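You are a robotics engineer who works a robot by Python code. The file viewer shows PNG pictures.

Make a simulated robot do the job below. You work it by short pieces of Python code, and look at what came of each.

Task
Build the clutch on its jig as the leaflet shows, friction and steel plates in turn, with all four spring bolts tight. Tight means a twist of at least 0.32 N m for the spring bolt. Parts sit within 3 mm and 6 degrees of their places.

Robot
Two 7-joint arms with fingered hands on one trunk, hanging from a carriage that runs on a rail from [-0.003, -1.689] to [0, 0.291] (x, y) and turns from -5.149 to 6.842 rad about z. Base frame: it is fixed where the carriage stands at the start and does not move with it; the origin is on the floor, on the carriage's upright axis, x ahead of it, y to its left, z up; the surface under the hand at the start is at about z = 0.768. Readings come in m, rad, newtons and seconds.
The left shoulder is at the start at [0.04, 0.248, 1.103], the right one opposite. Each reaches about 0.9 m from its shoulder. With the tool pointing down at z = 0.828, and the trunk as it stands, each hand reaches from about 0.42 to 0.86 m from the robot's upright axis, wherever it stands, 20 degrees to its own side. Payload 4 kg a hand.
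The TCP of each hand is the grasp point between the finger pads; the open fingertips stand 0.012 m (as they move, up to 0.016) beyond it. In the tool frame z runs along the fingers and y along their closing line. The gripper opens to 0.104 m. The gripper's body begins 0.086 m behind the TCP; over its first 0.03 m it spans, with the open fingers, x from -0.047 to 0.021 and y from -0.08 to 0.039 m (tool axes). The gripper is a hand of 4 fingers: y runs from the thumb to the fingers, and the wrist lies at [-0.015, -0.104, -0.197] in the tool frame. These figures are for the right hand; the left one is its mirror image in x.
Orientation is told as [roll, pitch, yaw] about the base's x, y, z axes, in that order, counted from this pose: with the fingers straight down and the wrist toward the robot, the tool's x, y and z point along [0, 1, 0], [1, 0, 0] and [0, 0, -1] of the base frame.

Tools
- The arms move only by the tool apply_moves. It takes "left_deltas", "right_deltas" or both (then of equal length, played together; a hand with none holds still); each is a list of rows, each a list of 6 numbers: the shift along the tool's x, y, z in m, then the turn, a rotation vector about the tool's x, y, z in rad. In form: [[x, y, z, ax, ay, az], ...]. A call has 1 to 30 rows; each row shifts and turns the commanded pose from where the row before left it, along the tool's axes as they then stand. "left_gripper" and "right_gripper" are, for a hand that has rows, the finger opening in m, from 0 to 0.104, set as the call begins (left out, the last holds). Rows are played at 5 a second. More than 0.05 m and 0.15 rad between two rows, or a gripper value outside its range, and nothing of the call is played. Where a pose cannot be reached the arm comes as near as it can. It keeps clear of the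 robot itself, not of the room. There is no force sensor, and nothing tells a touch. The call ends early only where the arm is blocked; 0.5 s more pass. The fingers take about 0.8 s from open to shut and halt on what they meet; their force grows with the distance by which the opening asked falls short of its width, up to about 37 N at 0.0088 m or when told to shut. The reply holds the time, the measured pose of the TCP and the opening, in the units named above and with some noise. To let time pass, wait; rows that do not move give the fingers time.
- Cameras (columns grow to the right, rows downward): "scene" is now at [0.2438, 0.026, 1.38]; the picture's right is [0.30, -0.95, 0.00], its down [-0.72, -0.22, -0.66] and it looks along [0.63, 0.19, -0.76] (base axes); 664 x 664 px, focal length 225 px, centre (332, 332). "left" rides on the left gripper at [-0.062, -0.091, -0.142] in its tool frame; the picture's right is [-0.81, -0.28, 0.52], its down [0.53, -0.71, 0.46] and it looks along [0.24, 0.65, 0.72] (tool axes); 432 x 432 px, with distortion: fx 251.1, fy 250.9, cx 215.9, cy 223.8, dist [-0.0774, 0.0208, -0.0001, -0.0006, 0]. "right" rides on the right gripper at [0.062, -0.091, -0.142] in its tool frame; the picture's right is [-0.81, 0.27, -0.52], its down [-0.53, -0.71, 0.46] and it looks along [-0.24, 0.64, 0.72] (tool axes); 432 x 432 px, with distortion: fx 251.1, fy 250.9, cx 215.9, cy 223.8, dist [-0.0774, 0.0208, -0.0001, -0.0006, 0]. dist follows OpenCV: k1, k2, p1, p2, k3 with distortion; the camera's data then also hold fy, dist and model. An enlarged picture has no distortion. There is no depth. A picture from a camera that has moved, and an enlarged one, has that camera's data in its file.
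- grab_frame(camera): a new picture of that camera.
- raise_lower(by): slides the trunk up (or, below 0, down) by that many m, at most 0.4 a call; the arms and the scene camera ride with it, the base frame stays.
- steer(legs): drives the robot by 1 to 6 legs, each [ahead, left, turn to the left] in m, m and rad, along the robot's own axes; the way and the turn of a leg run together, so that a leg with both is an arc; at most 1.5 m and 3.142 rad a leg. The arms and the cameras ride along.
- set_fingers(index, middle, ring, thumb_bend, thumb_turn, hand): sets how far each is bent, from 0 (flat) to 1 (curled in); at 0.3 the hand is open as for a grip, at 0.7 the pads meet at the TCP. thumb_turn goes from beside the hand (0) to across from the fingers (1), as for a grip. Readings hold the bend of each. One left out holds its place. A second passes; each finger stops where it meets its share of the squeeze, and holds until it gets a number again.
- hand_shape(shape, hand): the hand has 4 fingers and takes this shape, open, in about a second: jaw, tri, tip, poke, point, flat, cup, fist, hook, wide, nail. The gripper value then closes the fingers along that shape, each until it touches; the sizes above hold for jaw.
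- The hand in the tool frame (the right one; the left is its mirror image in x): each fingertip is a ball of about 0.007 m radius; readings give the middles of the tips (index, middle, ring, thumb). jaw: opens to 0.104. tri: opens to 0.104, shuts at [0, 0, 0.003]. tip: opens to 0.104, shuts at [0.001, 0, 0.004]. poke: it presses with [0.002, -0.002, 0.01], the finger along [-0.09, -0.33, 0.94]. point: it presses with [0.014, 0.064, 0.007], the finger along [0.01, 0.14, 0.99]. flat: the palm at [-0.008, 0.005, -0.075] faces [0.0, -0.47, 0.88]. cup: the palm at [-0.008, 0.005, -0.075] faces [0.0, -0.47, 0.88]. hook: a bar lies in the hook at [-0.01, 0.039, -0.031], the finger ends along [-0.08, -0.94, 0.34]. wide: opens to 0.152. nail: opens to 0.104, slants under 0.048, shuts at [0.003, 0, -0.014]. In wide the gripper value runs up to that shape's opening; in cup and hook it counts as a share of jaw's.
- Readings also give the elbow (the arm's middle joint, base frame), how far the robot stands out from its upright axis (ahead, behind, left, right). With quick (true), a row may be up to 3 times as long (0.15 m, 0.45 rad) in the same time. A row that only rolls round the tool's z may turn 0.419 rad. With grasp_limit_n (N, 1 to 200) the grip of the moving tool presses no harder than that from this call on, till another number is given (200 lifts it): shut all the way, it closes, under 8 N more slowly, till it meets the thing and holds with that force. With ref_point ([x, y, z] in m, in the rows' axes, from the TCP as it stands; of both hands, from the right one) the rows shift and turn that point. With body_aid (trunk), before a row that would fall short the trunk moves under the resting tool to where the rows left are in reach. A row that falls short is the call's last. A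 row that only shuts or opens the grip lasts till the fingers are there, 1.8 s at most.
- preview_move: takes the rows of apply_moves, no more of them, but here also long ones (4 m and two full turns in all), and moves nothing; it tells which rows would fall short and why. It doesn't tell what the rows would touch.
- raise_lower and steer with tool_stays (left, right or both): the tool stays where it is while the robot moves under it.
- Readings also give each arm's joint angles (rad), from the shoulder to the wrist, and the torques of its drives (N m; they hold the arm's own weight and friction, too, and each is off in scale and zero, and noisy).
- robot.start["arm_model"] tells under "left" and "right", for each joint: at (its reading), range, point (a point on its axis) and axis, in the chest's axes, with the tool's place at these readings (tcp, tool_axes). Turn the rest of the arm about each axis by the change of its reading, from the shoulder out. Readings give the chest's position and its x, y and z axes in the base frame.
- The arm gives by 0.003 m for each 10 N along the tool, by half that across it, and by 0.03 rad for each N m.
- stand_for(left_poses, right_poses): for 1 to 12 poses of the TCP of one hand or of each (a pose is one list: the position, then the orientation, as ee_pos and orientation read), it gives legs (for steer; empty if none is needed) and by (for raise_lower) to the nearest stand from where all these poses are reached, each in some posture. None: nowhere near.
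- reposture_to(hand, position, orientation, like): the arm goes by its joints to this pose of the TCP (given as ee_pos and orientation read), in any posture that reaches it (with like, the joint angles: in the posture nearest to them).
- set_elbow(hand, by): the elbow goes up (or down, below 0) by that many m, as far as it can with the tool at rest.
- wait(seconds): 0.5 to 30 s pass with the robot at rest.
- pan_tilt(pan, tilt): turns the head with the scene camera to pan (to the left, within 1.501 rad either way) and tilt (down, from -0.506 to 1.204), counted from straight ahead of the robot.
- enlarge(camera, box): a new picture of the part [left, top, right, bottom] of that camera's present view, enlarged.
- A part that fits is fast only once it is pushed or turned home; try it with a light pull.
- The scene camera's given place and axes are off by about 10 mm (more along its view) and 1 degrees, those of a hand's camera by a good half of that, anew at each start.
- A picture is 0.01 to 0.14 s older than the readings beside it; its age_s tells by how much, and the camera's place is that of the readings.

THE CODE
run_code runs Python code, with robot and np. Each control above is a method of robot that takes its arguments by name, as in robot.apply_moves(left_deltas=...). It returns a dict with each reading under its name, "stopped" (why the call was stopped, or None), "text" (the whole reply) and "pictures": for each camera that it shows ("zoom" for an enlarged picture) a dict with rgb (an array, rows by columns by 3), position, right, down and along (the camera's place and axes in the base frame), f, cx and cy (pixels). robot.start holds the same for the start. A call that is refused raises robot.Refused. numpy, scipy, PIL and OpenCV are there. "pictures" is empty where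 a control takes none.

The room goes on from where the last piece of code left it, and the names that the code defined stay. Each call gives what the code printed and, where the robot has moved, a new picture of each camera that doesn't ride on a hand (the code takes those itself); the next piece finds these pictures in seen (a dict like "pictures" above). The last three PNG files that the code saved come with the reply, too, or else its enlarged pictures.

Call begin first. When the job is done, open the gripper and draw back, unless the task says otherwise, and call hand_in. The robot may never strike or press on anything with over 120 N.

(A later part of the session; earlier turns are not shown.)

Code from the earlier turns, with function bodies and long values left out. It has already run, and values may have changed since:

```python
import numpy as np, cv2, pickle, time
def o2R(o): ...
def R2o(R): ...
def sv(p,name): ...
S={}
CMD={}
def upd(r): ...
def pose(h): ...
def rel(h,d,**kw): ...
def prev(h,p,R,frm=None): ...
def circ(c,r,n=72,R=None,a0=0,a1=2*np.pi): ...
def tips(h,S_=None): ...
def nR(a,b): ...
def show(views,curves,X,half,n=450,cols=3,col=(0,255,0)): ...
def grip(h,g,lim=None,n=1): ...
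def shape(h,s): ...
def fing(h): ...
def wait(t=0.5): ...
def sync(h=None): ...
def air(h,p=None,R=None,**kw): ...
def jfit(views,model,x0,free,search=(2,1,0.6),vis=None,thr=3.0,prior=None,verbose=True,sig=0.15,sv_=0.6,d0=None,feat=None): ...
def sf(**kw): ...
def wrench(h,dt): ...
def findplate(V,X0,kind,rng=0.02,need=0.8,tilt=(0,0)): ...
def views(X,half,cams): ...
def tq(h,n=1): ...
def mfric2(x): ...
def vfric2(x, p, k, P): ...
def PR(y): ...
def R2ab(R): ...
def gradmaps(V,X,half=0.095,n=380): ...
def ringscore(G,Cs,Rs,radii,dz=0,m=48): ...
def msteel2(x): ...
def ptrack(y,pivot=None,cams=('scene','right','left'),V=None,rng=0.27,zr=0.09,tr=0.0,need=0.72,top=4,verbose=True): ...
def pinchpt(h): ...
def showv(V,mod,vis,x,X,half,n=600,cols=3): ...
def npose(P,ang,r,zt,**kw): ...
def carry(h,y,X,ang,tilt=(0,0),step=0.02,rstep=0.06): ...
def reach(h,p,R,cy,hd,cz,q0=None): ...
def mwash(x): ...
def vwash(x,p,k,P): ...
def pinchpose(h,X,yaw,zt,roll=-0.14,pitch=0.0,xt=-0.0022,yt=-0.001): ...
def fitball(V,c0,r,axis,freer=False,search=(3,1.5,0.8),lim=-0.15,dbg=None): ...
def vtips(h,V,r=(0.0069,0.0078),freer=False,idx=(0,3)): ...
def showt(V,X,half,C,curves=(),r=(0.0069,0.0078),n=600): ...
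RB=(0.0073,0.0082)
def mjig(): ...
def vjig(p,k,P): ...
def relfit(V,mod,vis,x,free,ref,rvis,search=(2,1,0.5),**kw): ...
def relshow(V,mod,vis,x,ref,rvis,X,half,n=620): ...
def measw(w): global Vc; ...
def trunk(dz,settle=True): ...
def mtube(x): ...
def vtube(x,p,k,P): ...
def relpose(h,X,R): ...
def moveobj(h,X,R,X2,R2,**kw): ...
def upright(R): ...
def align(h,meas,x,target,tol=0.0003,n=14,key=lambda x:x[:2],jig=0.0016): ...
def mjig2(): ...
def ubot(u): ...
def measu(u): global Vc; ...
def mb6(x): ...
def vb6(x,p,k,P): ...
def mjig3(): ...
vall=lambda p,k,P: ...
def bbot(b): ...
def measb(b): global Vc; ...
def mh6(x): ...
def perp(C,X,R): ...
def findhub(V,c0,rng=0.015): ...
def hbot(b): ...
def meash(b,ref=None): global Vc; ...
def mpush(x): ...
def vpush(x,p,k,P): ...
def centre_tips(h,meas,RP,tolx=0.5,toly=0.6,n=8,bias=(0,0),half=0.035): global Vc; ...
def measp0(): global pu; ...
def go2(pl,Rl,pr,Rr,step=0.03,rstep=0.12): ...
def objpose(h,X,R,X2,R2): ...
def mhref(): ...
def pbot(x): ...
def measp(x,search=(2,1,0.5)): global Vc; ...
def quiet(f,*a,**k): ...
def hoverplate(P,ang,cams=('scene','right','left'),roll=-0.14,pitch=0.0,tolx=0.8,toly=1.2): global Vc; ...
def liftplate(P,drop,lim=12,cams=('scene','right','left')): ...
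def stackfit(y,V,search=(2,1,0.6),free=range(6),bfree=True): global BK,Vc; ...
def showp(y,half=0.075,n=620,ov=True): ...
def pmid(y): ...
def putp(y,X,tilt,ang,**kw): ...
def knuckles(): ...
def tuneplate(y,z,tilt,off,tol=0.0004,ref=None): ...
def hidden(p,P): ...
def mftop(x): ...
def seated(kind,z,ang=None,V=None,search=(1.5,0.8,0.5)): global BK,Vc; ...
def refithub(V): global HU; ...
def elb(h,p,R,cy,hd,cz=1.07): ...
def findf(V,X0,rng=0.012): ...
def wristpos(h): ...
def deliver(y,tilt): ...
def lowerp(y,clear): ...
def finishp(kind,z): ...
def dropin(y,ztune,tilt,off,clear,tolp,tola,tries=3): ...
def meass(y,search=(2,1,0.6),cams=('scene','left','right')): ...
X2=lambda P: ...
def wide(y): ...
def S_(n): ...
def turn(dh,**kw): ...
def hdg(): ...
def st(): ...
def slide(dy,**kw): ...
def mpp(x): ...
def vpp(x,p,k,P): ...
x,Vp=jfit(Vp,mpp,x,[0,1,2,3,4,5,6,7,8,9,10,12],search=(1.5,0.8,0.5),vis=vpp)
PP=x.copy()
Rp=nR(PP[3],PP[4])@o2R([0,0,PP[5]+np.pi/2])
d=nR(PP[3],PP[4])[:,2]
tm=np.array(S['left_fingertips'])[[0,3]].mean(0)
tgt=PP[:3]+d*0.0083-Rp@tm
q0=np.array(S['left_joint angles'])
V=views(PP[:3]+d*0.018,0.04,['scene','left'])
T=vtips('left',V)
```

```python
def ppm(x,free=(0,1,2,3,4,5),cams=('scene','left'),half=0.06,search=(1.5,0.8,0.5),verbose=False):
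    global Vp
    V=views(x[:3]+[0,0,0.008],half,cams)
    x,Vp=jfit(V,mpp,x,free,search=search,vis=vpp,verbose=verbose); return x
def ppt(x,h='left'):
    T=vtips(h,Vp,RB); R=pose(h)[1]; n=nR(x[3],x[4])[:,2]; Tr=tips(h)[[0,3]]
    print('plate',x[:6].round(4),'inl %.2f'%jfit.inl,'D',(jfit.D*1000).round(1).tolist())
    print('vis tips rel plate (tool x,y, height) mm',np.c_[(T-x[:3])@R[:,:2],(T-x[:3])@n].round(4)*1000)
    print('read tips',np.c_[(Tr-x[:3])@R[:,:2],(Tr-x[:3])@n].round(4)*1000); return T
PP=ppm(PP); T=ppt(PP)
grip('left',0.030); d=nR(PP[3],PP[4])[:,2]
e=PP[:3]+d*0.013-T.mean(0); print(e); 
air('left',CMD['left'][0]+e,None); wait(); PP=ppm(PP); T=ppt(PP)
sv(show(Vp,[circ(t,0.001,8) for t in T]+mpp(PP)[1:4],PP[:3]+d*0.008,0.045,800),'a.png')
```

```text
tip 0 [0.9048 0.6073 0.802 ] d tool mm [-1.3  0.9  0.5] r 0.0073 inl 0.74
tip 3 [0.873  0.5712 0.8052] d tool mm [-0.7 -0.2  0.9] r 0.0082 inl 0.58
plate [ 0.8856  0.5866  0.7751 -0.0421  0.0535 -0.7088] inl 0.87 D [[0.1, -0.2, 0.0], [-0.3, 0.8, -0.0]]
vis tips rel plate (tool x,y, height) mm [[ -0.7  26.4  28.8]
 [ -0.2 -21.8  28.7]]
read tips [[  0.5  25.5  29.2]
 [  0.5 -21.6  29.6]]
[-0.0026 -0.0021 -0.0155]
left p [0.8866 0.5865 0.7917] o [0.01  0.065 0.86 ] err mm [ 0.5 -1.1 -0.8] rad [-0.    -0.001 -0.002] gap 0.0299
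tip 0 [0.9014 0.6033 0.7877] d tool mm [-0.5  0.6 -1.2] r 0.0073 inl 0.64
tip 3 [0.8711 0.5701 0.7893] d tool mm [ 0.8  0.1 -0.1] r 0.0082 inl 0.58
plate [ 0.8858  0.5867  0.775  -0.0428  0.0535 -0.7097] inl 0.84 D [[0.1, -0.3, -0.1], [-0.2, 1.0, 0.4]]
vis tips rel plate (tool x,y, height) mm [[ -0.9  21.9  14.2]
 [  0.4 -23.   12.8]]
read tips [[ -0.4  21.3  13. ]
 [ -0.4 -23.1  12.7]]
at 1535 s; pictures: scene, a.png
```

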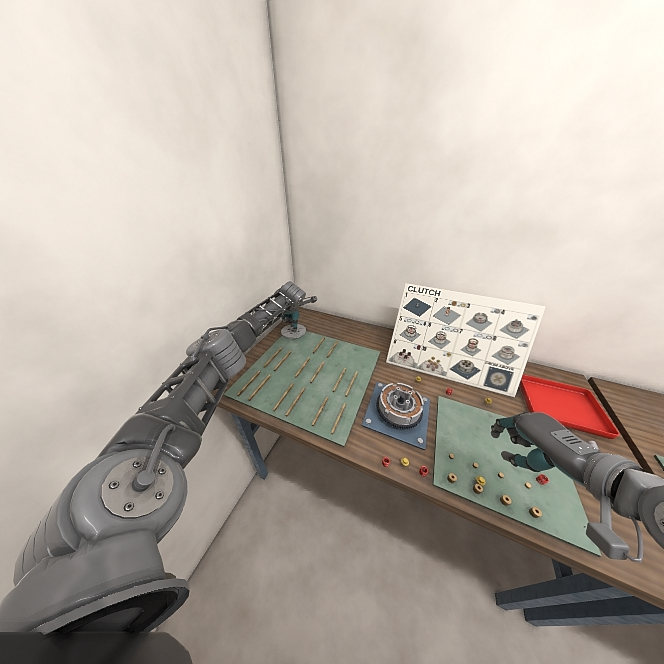

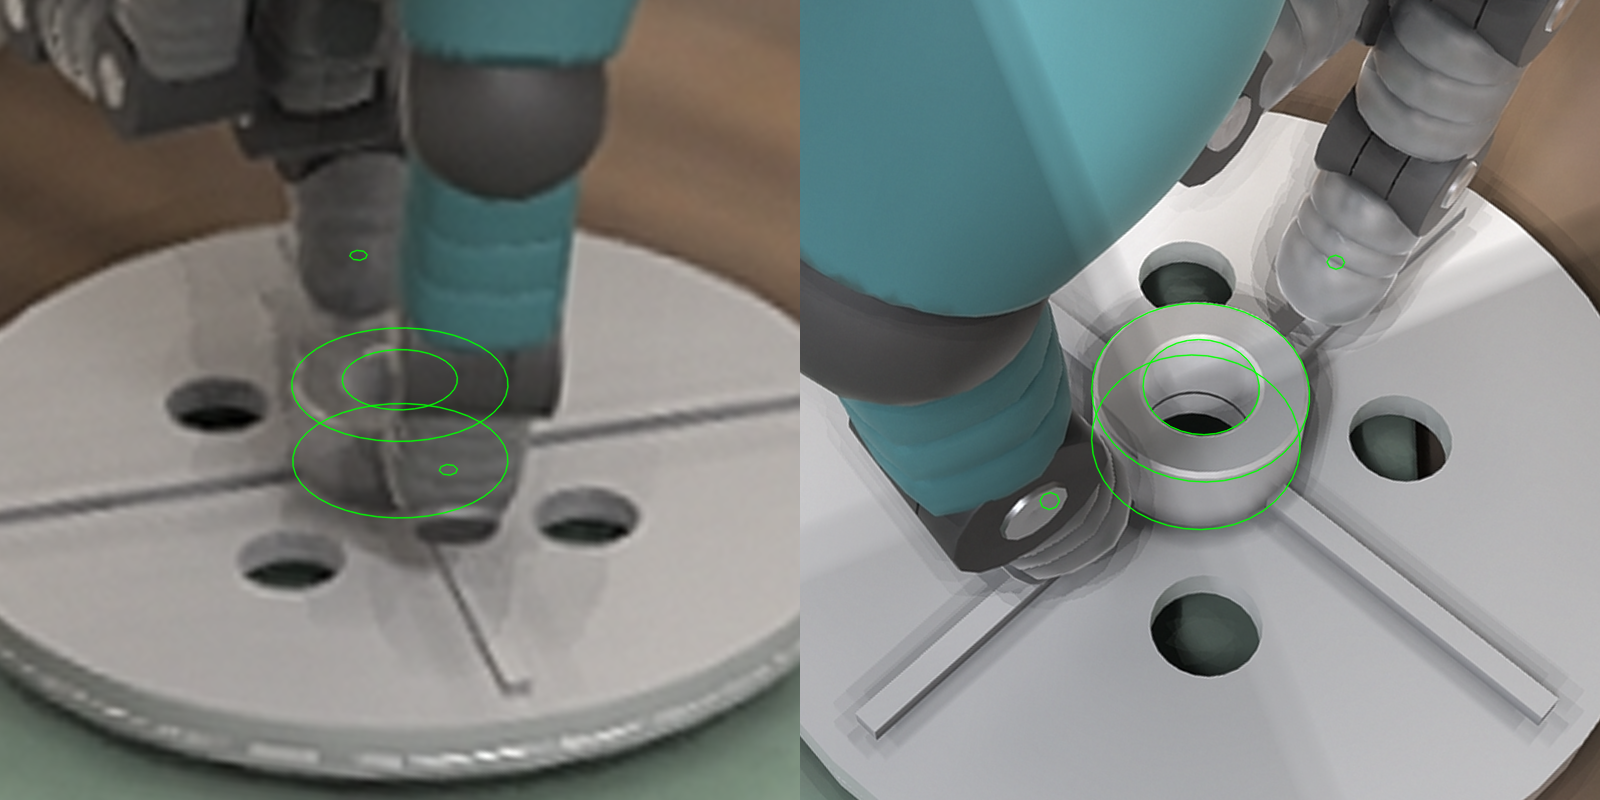

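```python
trunk(-0.003); t0=tq('left',4)
for i in range(6):
    trunk(-0.0008); F=wrench('left',tq('left',3)-t0); n=nR(PP[3],PP[4])[:,2]
    print(i,np.round(F,2),((tips('left')[[0,3]]-PP[:3])@n*1000).round(1))
    if abs(F[2])>1.0: break
PP2=ppm(PP); T=ppt(PP2)
sv(show(Vp,[circ(t,0.001,8) for t in T]+mpp(PP2)[1:4],PP[:3]+d*0.008,0.045,800),'a.png')
```

```text
0 [ 0.31 -0.41  0.24  0.02 -0.02  0.03] [10.2 12.7]
1 [ 0.21 -0.44  2.07  0.06  0.    0.05] [ 9.7 11.2]
tip 0 [0.9009 0.6026 0.7849] d tool mm [ 0.2 -1.  -1.7] r 0.0073 inl 0.62
tip 3 [0.8723 0.5705 0.7887] d tool mm [ 0.  -1.1 -1.1] r 0.0082 inl 0.64
plate [ 0.8862  0.5873  0.7749 -0.0407  0.0502 -0.7076] inl 0.86 D [[0.0, -0.3, -0.1], [-0.1, 1.0, 0.4]]
vis tips rel plate (tool x,y, height) mm [[ -1.1  20.4  11.4]
 [ -0.3 -22.7  12.4]]
read tips [[ -1.2  21.4   9.7]
 [ -0.3 -21.6  11.3]]
at 1544 s; pictures: scene, a.png
```

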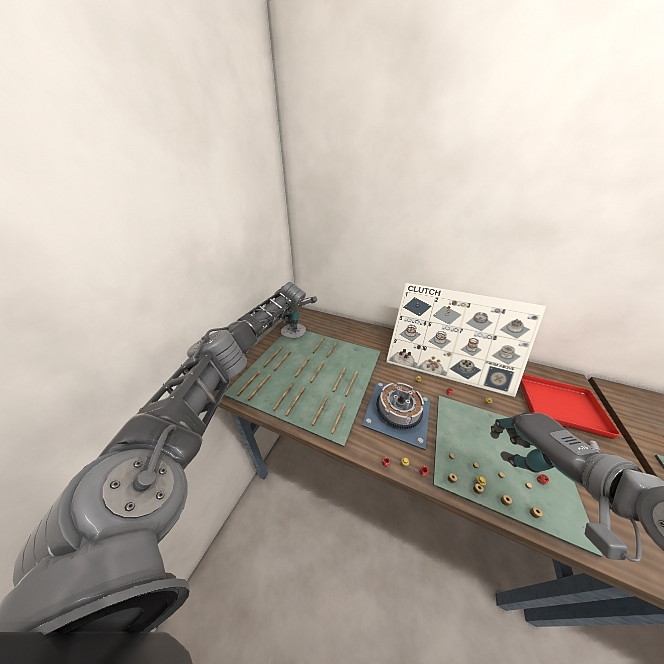

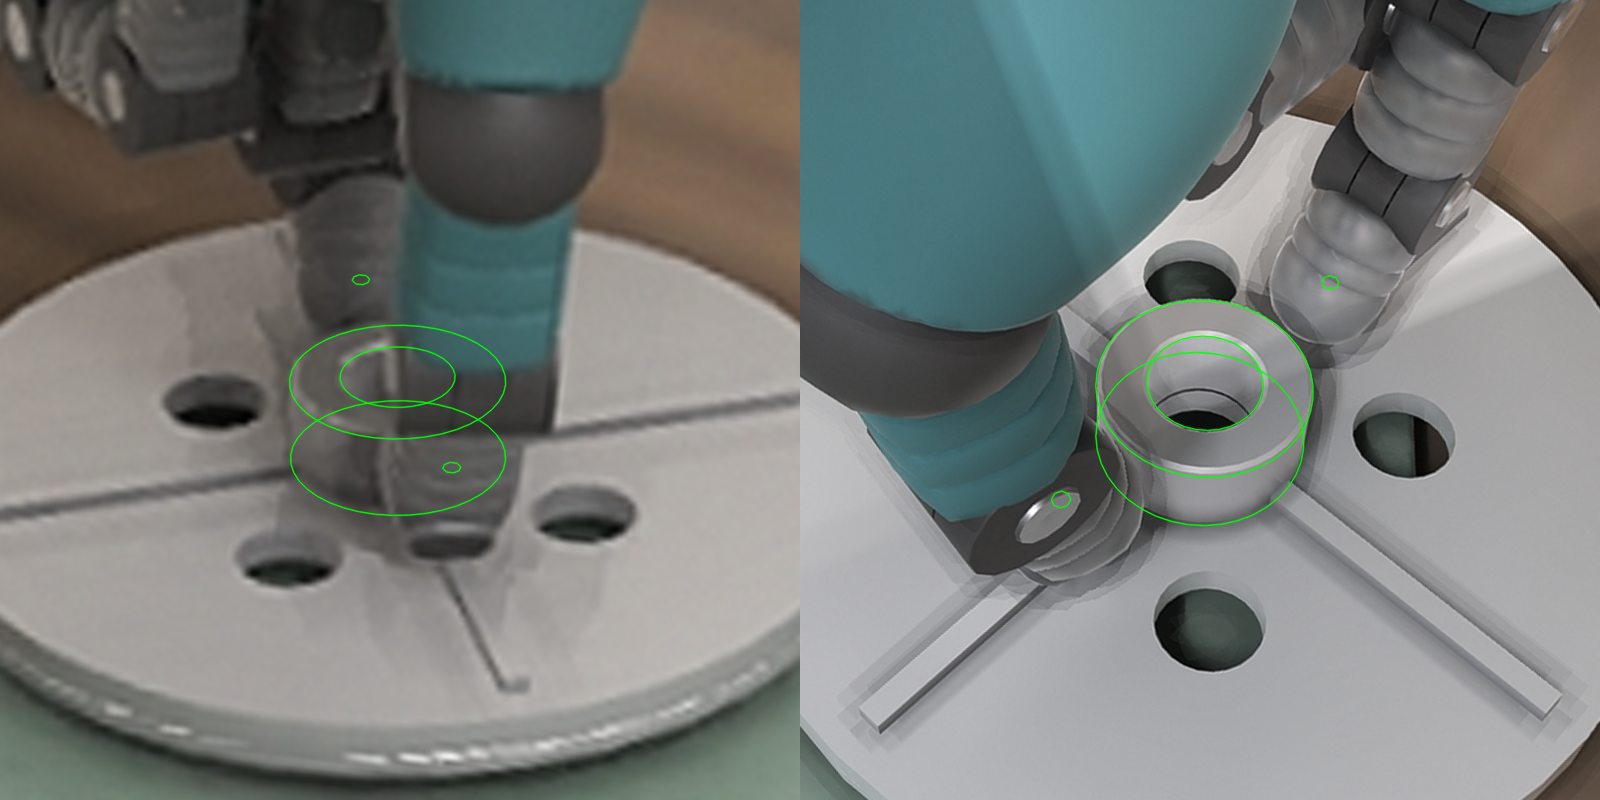

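```python
fing('left'); S_('ball'); 
V=views(PP[:3]+d*0.008,0.03,['scene','left'])
sv(show(V,[],PP[:3]+d*0.008,0.032,800),'a.png')
p=robot.grab_frame(camera='left')['pictures']['left']; sv(cv2.resize(p['rgb'],(864,864),interpolation=cv2.INTER_CUBIC),'b.png')
```

```text
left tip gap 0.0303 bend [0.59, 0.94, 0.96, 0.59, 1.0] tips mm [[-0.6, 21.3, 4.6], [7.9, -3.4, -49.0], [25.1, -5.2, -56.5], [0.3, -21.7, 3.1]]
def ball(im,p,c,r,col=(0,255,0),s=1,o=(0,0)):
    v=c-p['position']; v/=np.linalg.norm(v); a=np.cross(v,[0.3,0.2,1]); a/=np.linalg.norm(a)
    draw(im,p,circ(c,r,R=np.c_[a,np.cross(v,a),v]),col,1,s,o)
at 1544 s; pictures: a.png, b.png
```

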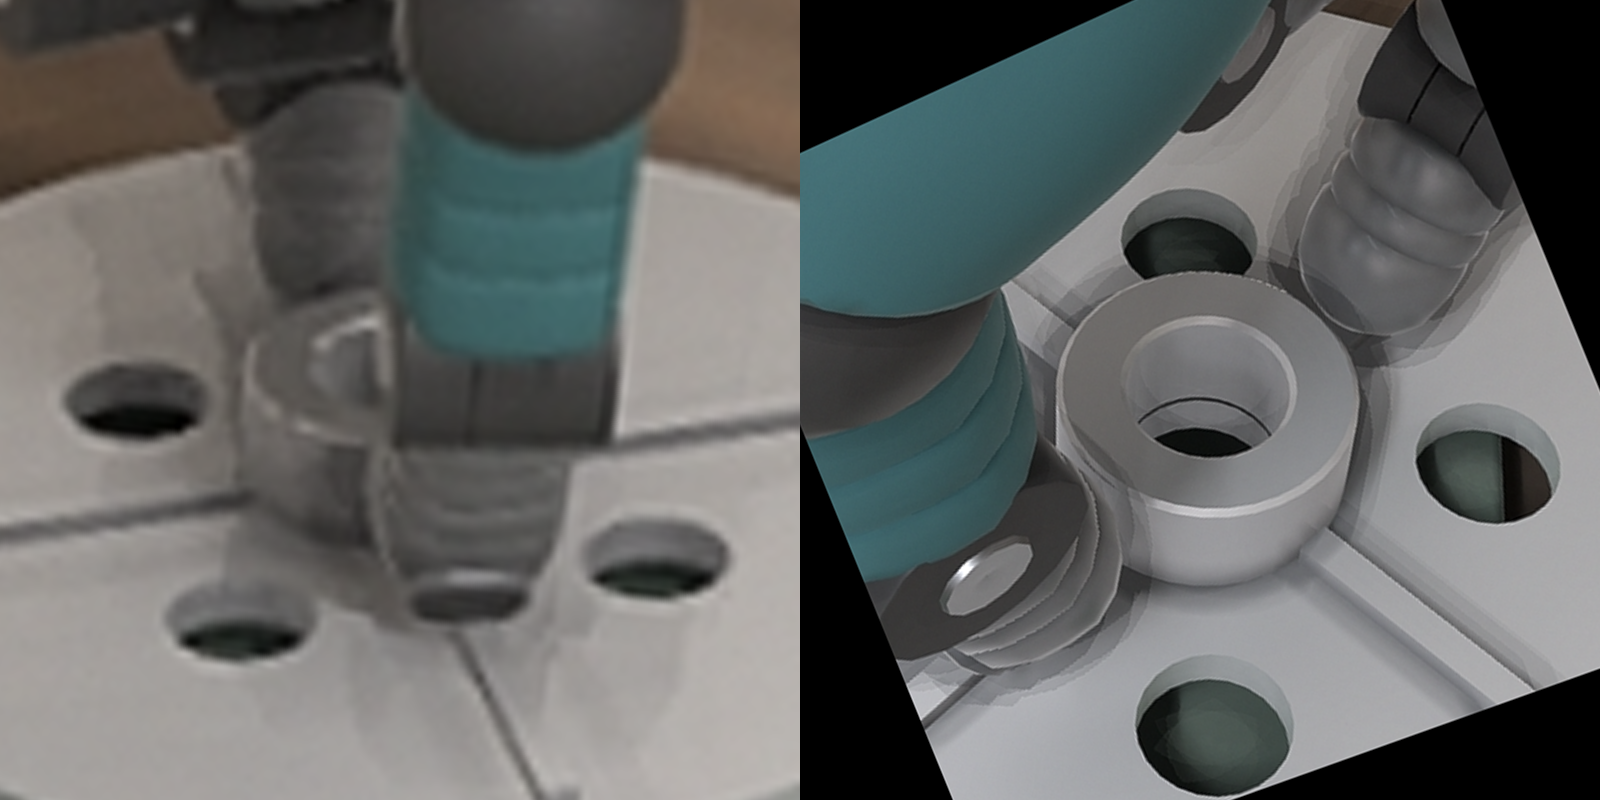

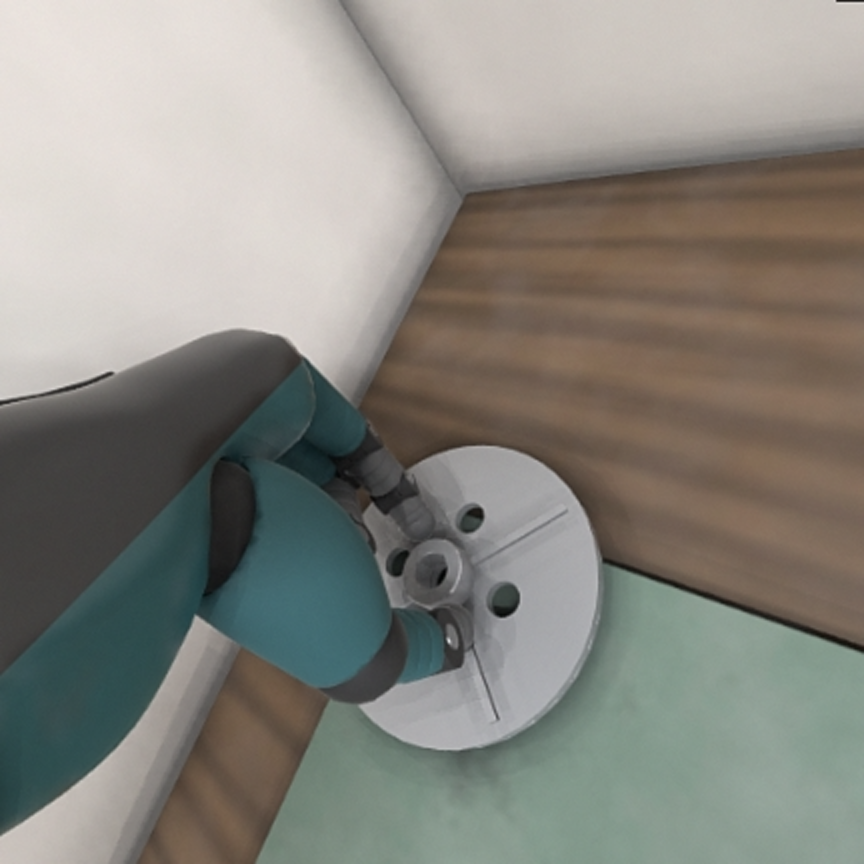

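```python
trunk(0.008); sync(); wait(); PP=ppm(PP); d=nR(PP[3],PP[4])[:,2]
Rp=nR(PP[3],PP[4])@o2R([0,0,PP[5]+np.pi/2-0.30])
tm=np.array([-0.0003,-0.0002,0.0038])
air('left',PP[:3]+d*0.016-Rp@tm+[-0.0003,-0.0002,0],Rp); st(); wait(); fing('left')
PP=ppm(PP); T=ppt(PP)
sv(show(Vp,[circ(t,0.001,8) for t in T]+mpp(PP)[1:4],PP[:3]+d*0.008,0.045,800),'a.png')
```

```text
left p [0.8861 0.5862 0.7956] o [-0.004  0.07   0.566] err mm [-0.5 -1.9  0.5] rad [0.003 0.003 0.002] gap 0.0319
chest [0.0002, 0.188, 1.0822] hd -0.701 elbows [0.449, 0.5399, 1.0173] [0.0673, -0.2829, 1.0556] so [0.645, 0.094, 0.929, 0.388]
left tip gap 0.0319 bend [0.58, 0.93, 0.95, 0.58, 1.0] tips mm [[-0.3, 22.2, 4.2], [7.7, -2.7, -47.2], [25.4, -7.1, -54.6], [0.3, -21.7, 3.1]]
tip 0 [0.9051 0.5982 0.7923] d tool mm [-0.1 -0.7 -2.5] r 0.0073 inl 0.58
tip 3 [0.8667 0.5751 0.795 ] d tool mm [ 0.6 -1.7 -1. ] r 0.0082 inl 0.55
plate [ 0.8863  0.5877  0.775  -0.0425  0.0532 -0.7058] inl 0.90 D [[0.0, 0.1, 0.1], [-0.0, -0.3, -0.5]]
vis tips rel plate (tool x,y, height) mm [[ -1.4  20.2  18.7]
 [ -0.1 -24.7  18.4]]
read tips [[ -1.3  20.9  16.2]
 [ -0.7 -23.   17.4]]
at 1547 s; pictures: scene, a.png
```

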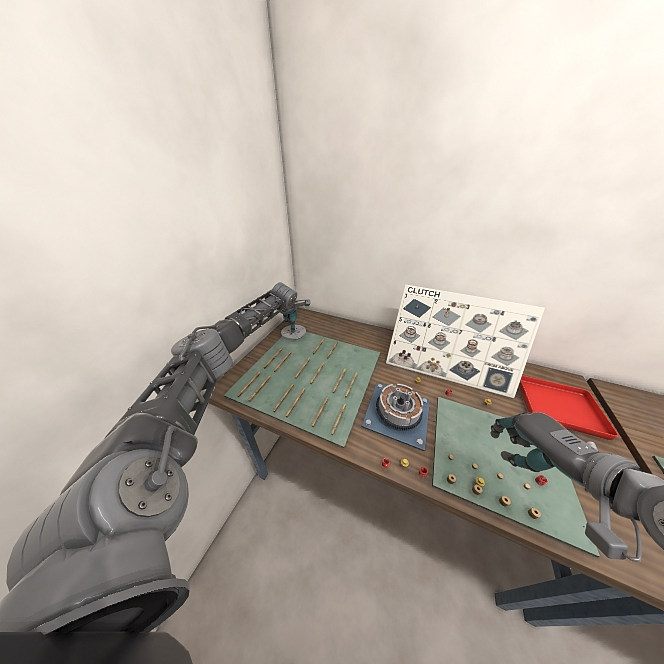

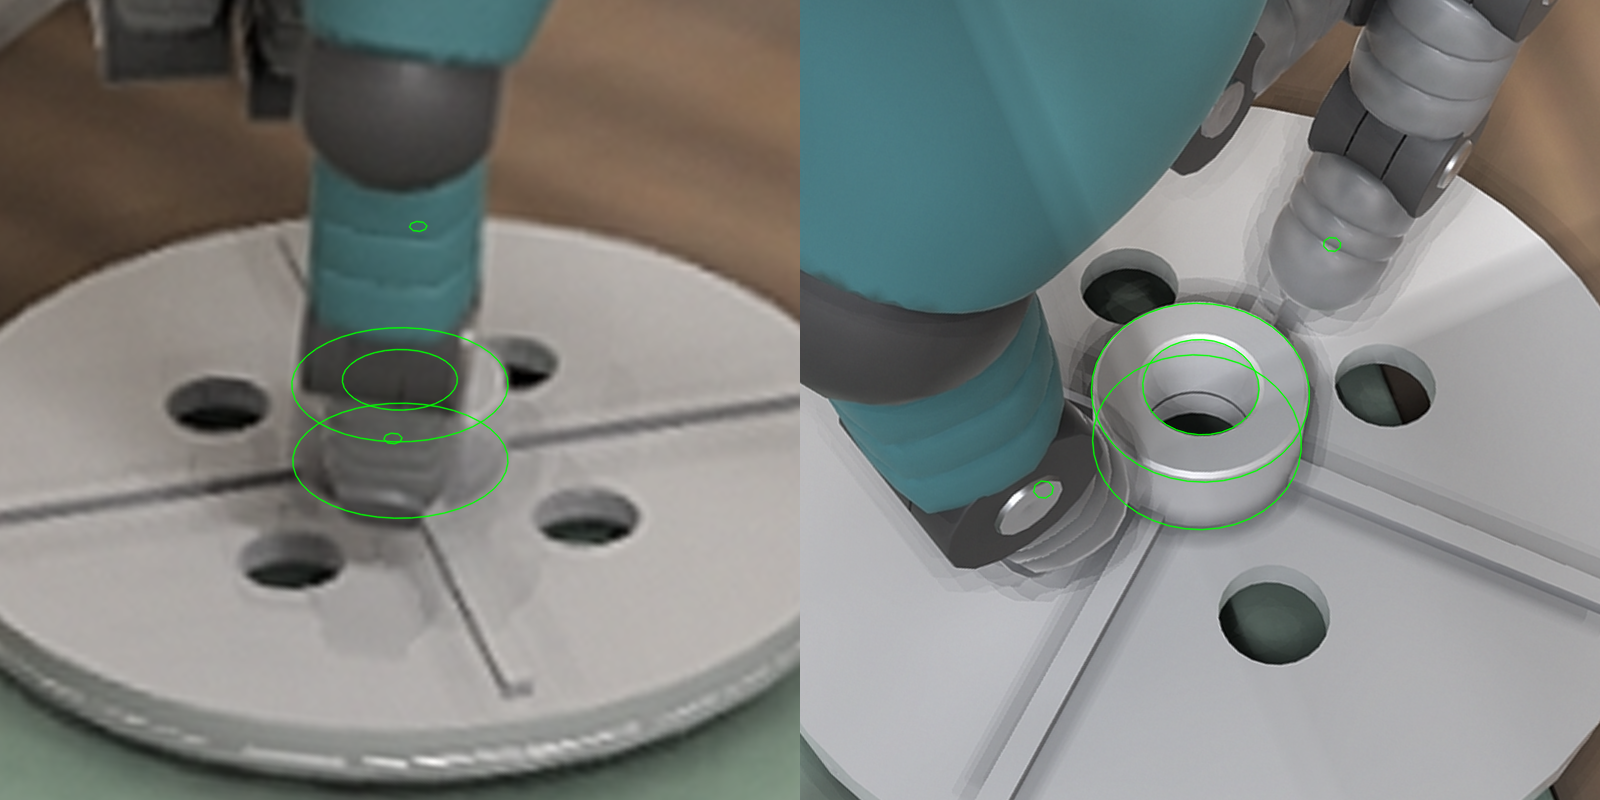

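```python
def rtips(x,h='left',n=3):
    o=[]
    for i in range(n): wait(); o.append(tips(h)[[0,3]])
    Tr=np.mean(o,0); R=CMD[h][1]; nn=nR(x[3],x[4])[:,2]
    return np.c_[(Tr-x[:3])@R[:,:2],(Tr-x[:3])@nn]*1000
rel('left',Rp@np.array([0.0009,0.0005,0.003]),v=False); print(rtips(PP).round(1))
t0=tq('left',4)
for i in range(8):
    trunk(-0.0009); F=wrench('left',tq('left',2)-t0)
    print(i,np.round(F[:3],2),rtips(PP,n=1).round(1).tolist())
    if abs(F[2])>1.5: break
PP2=ppm(PP); T=ppt(PP2); fing('left')
sv(show(Vp,[circ(t,0.001,8) for t in T]+mpp(PP2)[1:4],PP[:3]+d*0.008,0.035,800),'a.png')
```

```text
[[  0.1  21.2  12.2]
 [  0.5 -22.7  13.4]]
0 [ 0.1   0.21 -0.01] [[0.4, 20.7, 12.0], [0.9, -23.2, 13.2]]
1 [ 0.15  0.16 -0.54] [[0.8, 21.1, 10.6], [1.2, -22.8, 11.8]]
2 [-0.3  -0.16  0.32] [[1.2, 20.7, 11.1], [1.6, -23.2, 12.3]]
3 [ 0.22 -0.01 -0.29] [[1.8, 21.5, 9.9], [2.2, -22.4, 11.1]]
4 [ 0.42 -0.38  2.53] [[-0.2, 21.0, 9.7], [0.2, -23.5, 11.0]]
tip 0 [0.905  0.5991 0.7818] d tool mm [-0.2  0.3  1.4] r 0.0073 inl 0.59
tip 3 [0.8668 0.5756 0.7883] d tool mm [ 0.1 -0.4 -0.7] r 0.0082 inl 0.58
plate [ 0.8864  0.5875  0.7748 -0.0429  0.0536 -0.7062] inl 0.91 D [[0.1, -0.2, -0.0], [-0.3, 0.9, 0.1]]
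vis tips rel plate (tool x,y, height) mm [[ -0.3  21.4   8.5]
 [  0.5 -23.8  11.9]]
read tips [[ -0.1  21.1   9.9]
 [  0.4 -23.4  11.2]]
left tip gap 0.0316 bend [0.58, 0.93, 0.95, 0.58, 1.0] tips mm [[-0.1, 21.8, 3.8], [7.7, -2.7, -47.2], [25.4, -7.1, -54.6], [0.4, -22.7, 2.5]]
at 1565 s; pictures: scene, a.png
```

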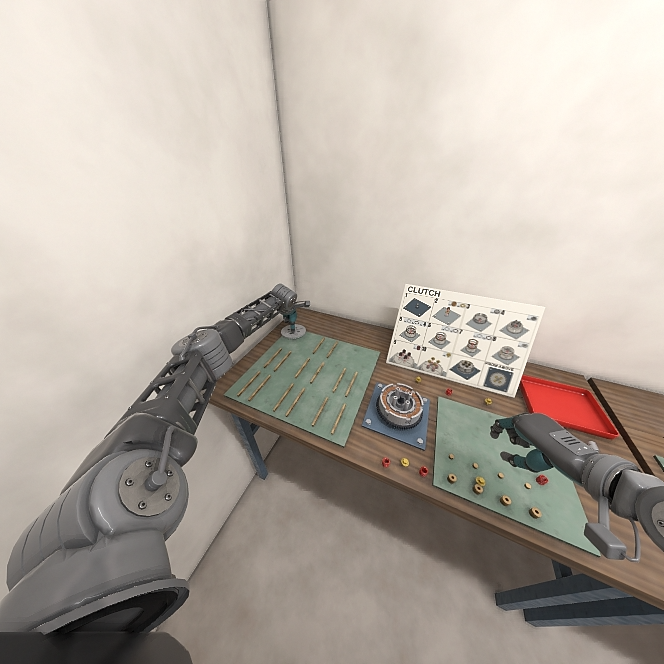

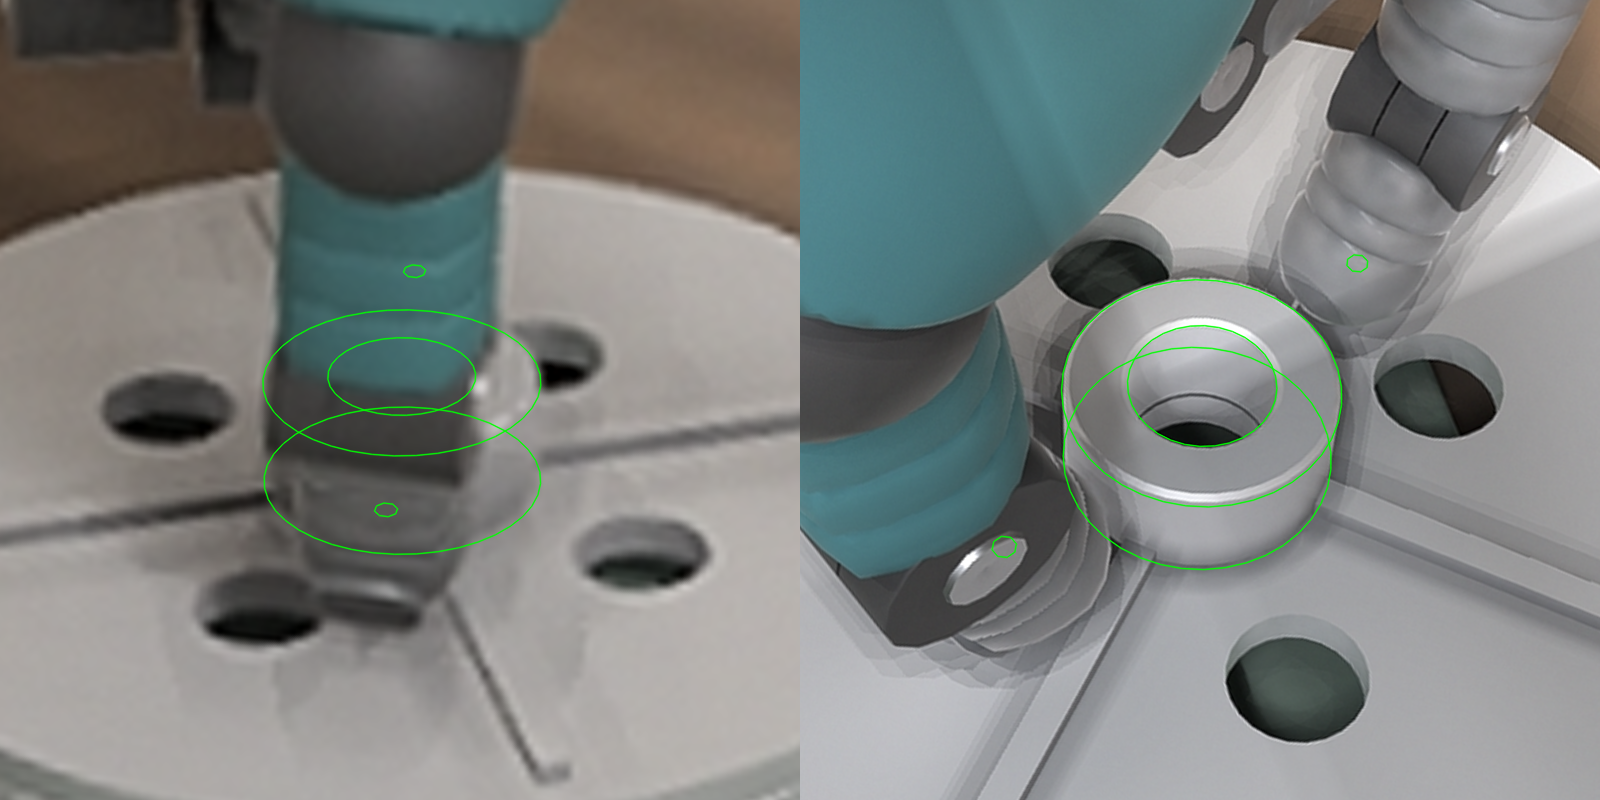

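```python
grip('left',0.0,6); wait(); fing('left'); print(wrench('left',tq('left',2)-t0).round(2))
PP2=ppm(PP); print(PP2[:6].round(4),rtips(PP2,n=1).round(1).tolist())
for dz in (0.002,0.004):
    trunk(dz); PP2[2]+=dz*0.8; PP2=ppm(PP2,search=(2,1,0.5)); print(PP2[:6].round(4),'%.2f'%jfit.inl,rtips(PP2,n=1).round(1).tolist(),wrench('left',tq('left',2)-t0).round(2))
wait(2); PP2=ppm(PP2,search=(2,1,0.5)); print(PP2[:6].round(4),'%.2f'%jfit.inl,rtips(PP2,n=1).round(1).tolist()); fing('left')
sv(show(Vp,mpp(PP2)[:4],PP2[:3]+d*0.008,0.06,800),'a.png')
```

```text
left tip gap 0.0193 bend [0.64, 0.96, 0.98, 0.61, 1.0] tips mm [[-1.3, 13.6, 3.8], [7.0, -4.1, -51.7], [25.1, -6.5, -59.1], [0.3, -19.5, 3.1]]
[ 0.63  0.7   2.13  0.04  0.02 -0.  ]
[ 0.8855  0.5873  0.7742 -0.0425  0.0519 -0.708 ] [[-0.6, 14.7, 10.4], [0.9, -18.4, 11.1]]
[ 0.8851  0.5864  0.7751 -0.0335  0.0437 -0.7055] 0.88 [[0.6, 16.4, 7.7], [1.5, -18.3, 10.4]] [ 0.18  0.24  0.36 -0.05 -0.01 -0.05]
[ 0.8852  0.5865  0.7771 -0.0482  0.0335 -0.7006] 0.61 [[-0.1, 9.0, 15.3], [1.0, -12.4, 15.7]] [ 0.41  0.33  2.22  0.   -0.02 -0.04]
[ 0.8847  0.5867  0.7762 -0.0719  0.0296 -0.7052] 0.61 [[-0.6, 9.3, 16.2], [0.5, -12.1, 16.5]]
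left tip gap 0.0143 bend [0.7, 1.0, 1.0, 0.65, 1.0] tips mm [[-2.0, 8.0, 2.0], [8.8, -3.0, -57.1], [24.8, -3.6, -66.7], [-0.8, -13.4, 1.9]]
at 1576 s; pictures: scene, a.png
```

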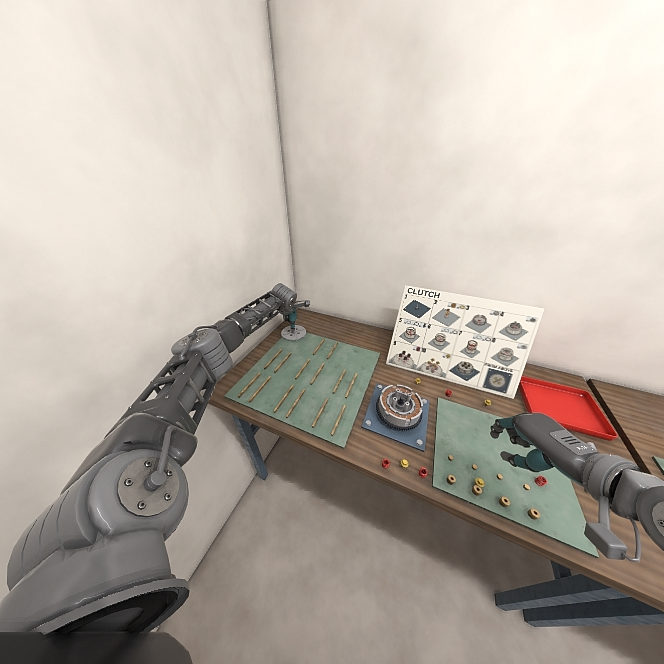

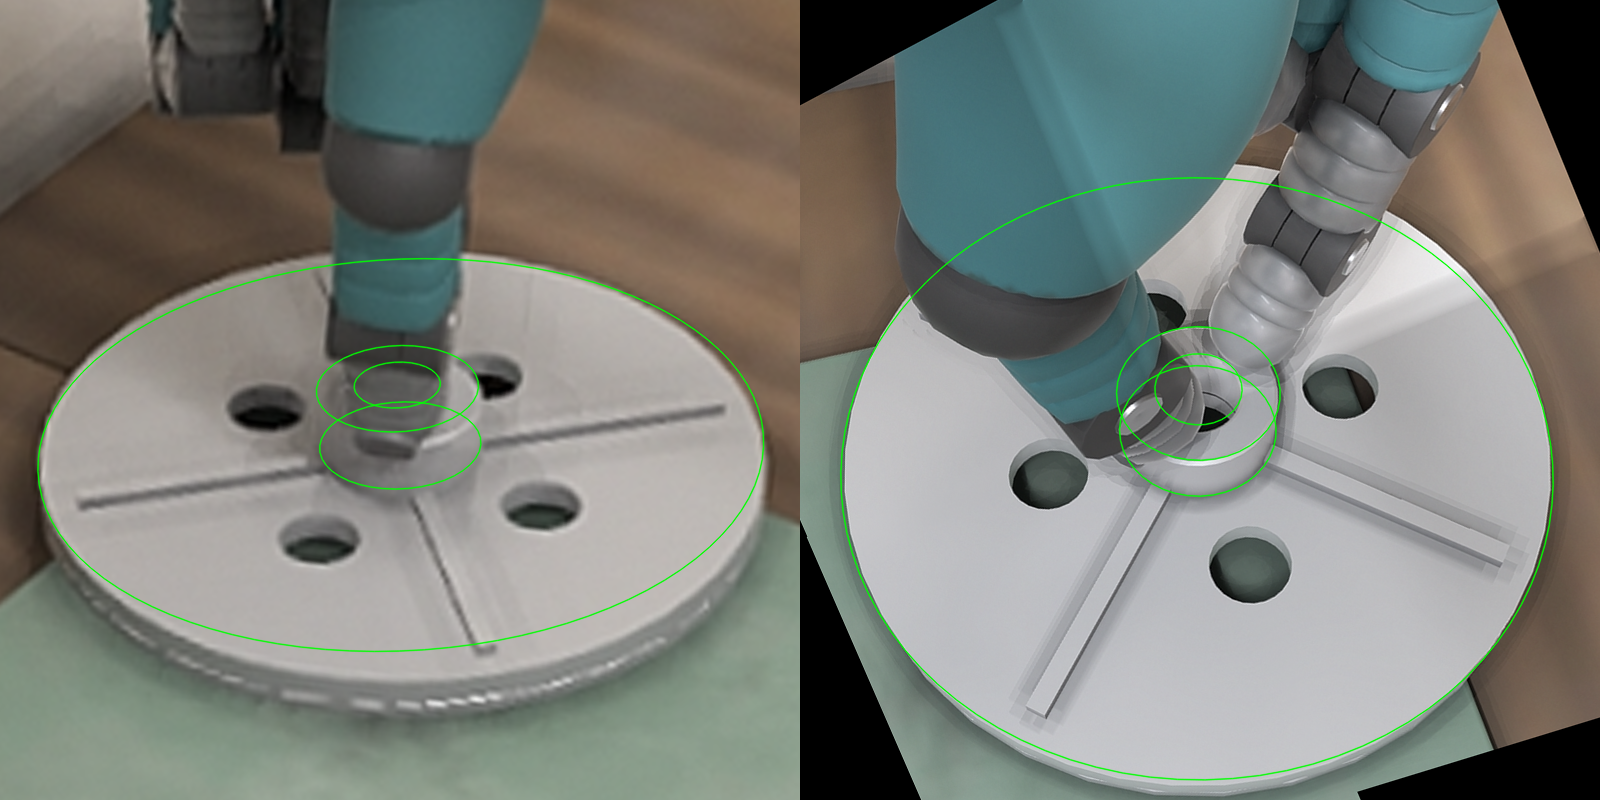

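```python
trunk(0.008); grip('left',0.029,200); wait(); sync(); PP=ppm(PP,search=(2,1,0.5)); print(PP[:6].round(4),jfit.inl); d=nR(PP[3],PP[4])[:,2]
Rp=nR(PP[3],PP[4])@o2R([0,0,PP[5]+np.pi/4])
tg=PP[:3]+d*0.017-Rp@tm+Rp[:,1]*(-0.001)
print(elb('left',tg,Rp,0.187,-0.7,1.085), prev('left',tg,Rp)[:150])
Rm=nR(PP[3],PP[4])@o2R([0,0,PP[5]+np.pi/4+0.25]); air('left',tg+[0,0,0.005],Rm); st(); print(wristpos('left'))
```

```text
[ 0.8849  0.5868  0.775  -0.0613  0.0604 -0.708 ] 0.5679347826086957
e0.000 q4 0.66 q2 1.31 elbow y 0.543 wrist y 0.606 every row is in reach
left fingertips at the last pose, as now bent (base frame): [[0.905, 0.589, 0.789], [0.883, 0.599, 0.841], [0.879, 0.615, 0.85],
left p [0.8848 0.5879 0.8005] o [-0.038  0.078  0.325] err mm [-0.5 -0.4 -0.2] rad [ 0.     0.001 -0.001] gap 0.0256
chest [-0.0008, 0.1893, 1.0899] hd -0.701 elbows [0.4454, 0.547, 1.0293] [0.0718, -0.2855, 1.0639] so [0.644, 0.094, 0.937, 0.389]
[0.7939 0.581  1.0043]
at 1580 s; pictures: scene, 5926_zoom.png, 5927_zoom.png, 5928_zoom.png
```

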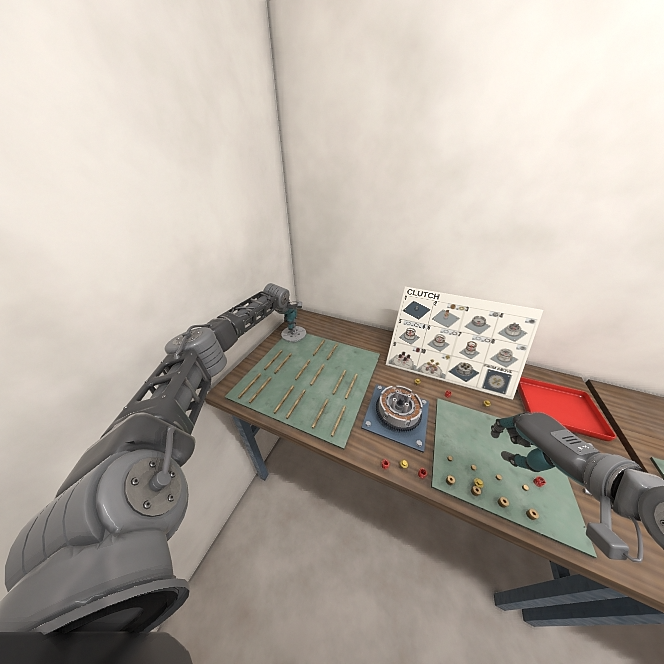

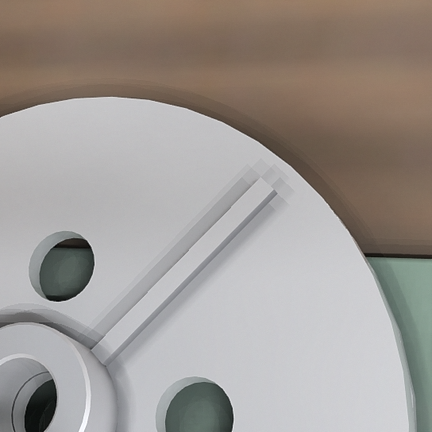

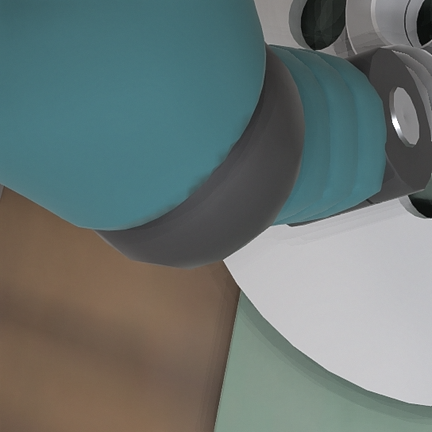

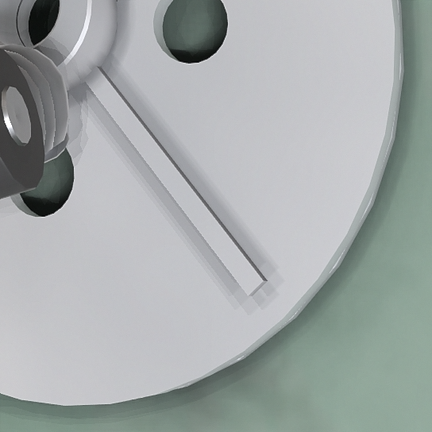

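```python
grip('left',0.040); grip('left',0.030); wait(); fing('left')
x=PP.copy(); x[:6]=[0.8855,0.587,0.7747,-0.0425,0.053,-0.707]
PP=ppm(x,free=(0,1,2,5),search=(2,1)); PP=ppm(PP); print(PP[:6].round(4),jfit.inl); d=nR(PP[3],PP[4])[:,2]
Rp=nR(PP[3],PP[4])@o2R([0.09,0,PP[5]+np.pi/4])
tg=PP[:3]+d*0.017-Rp@tm+Rp[:,1]*(-0.001)
air('left',tg,Rp); st(); print(wristpos('left')); wait()
PP=ppm(PP); T=ppt(PP); print(rtips(PP).round(1))
sv(show(Vp,[circ(t,0.001,8) for t in T]+mpp(PP),PP[:3]+d*0.008,0.04,800),'a.png')
```

```text
left tip gap 0.0296 bend [0.58, 0.93, 0.95, 0.59, 1.0] tips mm [[-0.7, 22.3, 3.7], [9.5, -4.0, -47.2], [25.2, -7.1, -56.5], [-0.2, -23.1, 3.1]]
[ 0.8861  0.5882  0.7735 -0.0698  0.0511 -0.7553] 0.58125
left p [0.8856 0.5901 0.7933] o [0.02  0.052 0.027] err mm [-0.7  0.5 -0.9] rad [-0.002 -0.001 -0.001] gap 0.0299
chest [-0.0009, 0.1892, 1.0899] hd -0.701 elbows [0.4441, 0.5481, 1.0235] [0.0718, -0.2855, 1.0639] so [0.644, 0.094, 0.936, 0.389]
[0.7917 0.5986 0.9957]
tip 0 [0.905  0.5881 0.7919] d tool mm [-1.9 -2.9 -3.3] r 0.0073 inl 0.59
tip 3 [0.8627 0.5893 0.7922] d tool mm [-0.   0.3 -0.7] r 0.0082 inl 0.60
plate [ 0.884   0.5867  0.775  -0.0811  0.0465 -0.756 ] inl 0.60 D [[0.1, -0.1, 0.1], [-0.5, 0.4, -0.4]]
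vis tips rel plate (tool x,y, height) mm [[  1.2  20.1  17.9]
 [  3.5 -22.1  16.3]]
read tips [[  3.1  23.   14.8]
 [  3.6 -22.4  15.6]]
[[  3.1  23.   14.9]
 [  3.6 -22.4  15.7]]
at 1585 s; pictures: scene, a.png
```

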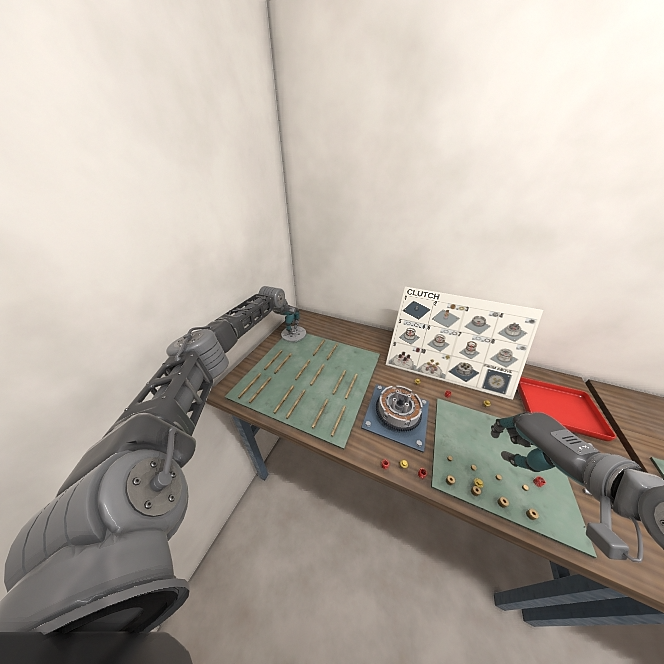

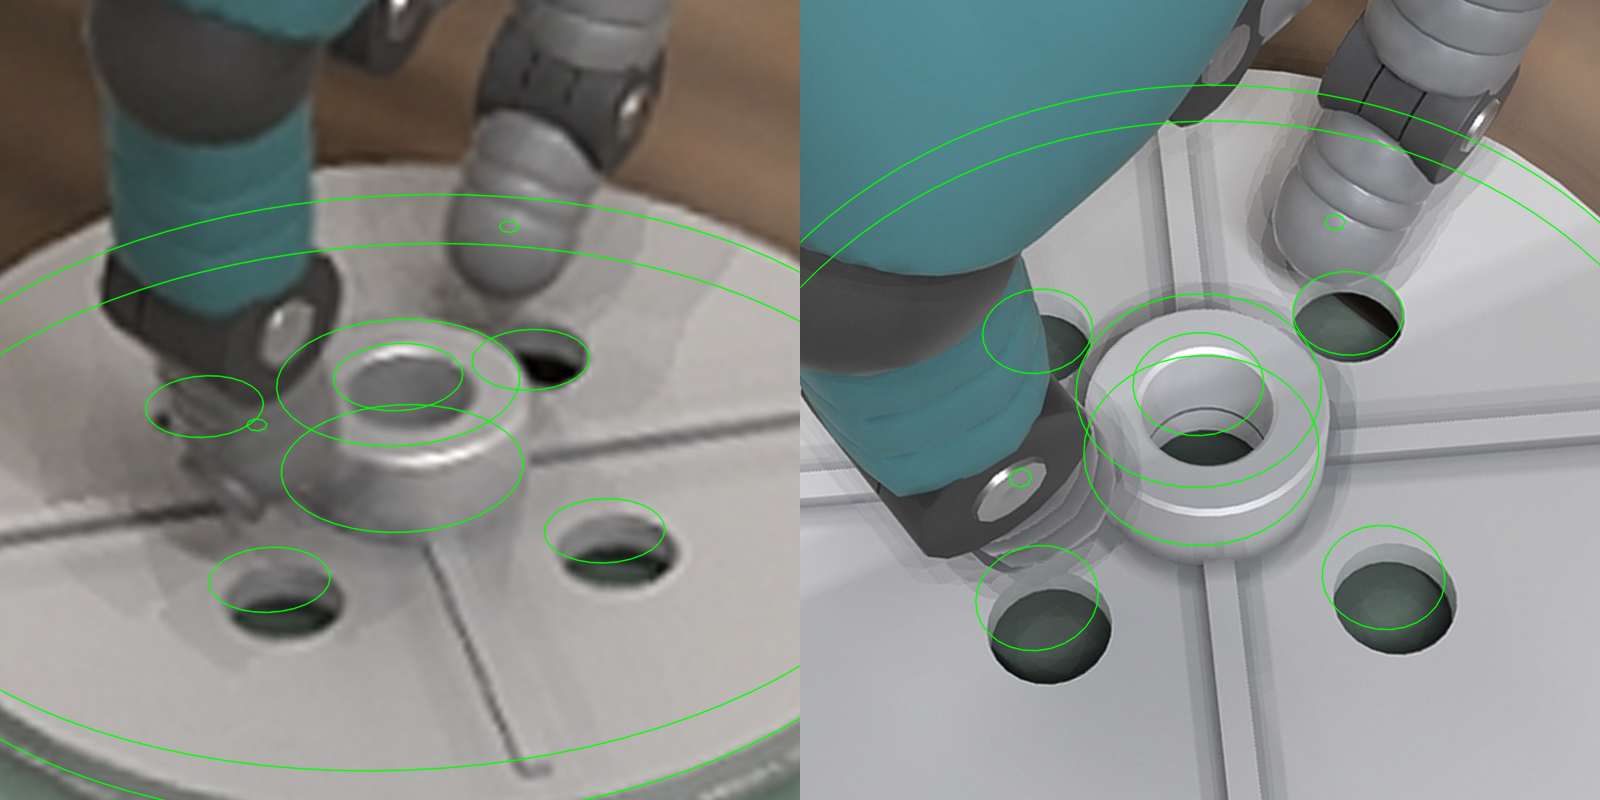

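```python
x=PP.copy(); x[:6]=[0.885,0.586,0.7742,0,0,-0.707]
PP=ppm(x,free=(0,1,2,5),search=(2,1)); PP=ppm(PP); print(PP[:6].round(4),jfit.inl); d=nR(PP[3],PP[4])[:,2]
T=ppt(PP)
sv(show(Vp,[circ(t,0.001,8) for t in T]+mpp(PP),PP[:3]+d*0.008,0.065,800),'a.png')
```

```text
[ 0.8831  0.5853  0.7749  0.0019 -0.0027 -0.7179] 0.8598726114649682
tip 0 [0.9054 0.5884 0.7915] d tool mm [-1.7 -2.4 -2.9] r 0.0073 inl 0.70
tip 3 [0.863  0.5896 0.7916] d tool mm [ 0.2  0.8 -0.2] r 0.0082 inl 0.66
plate [ 0.8831  0.5853  0.7749  0.0019 -0.0027 -0.7179] inl 0.86 D [[0.1, -0.1, 0.1], [-0.4, 0.6, -0.2]]
vis tips rel plate (tool x,y, height) mm [[  2.8  21.5  16.5]
 [  5.2 -20.8  16.8]]
read tips [[  4.5  23.8  13.5]
 [  5.  -21.6  16.6]]
at 1585 s; pictures: a.png
```

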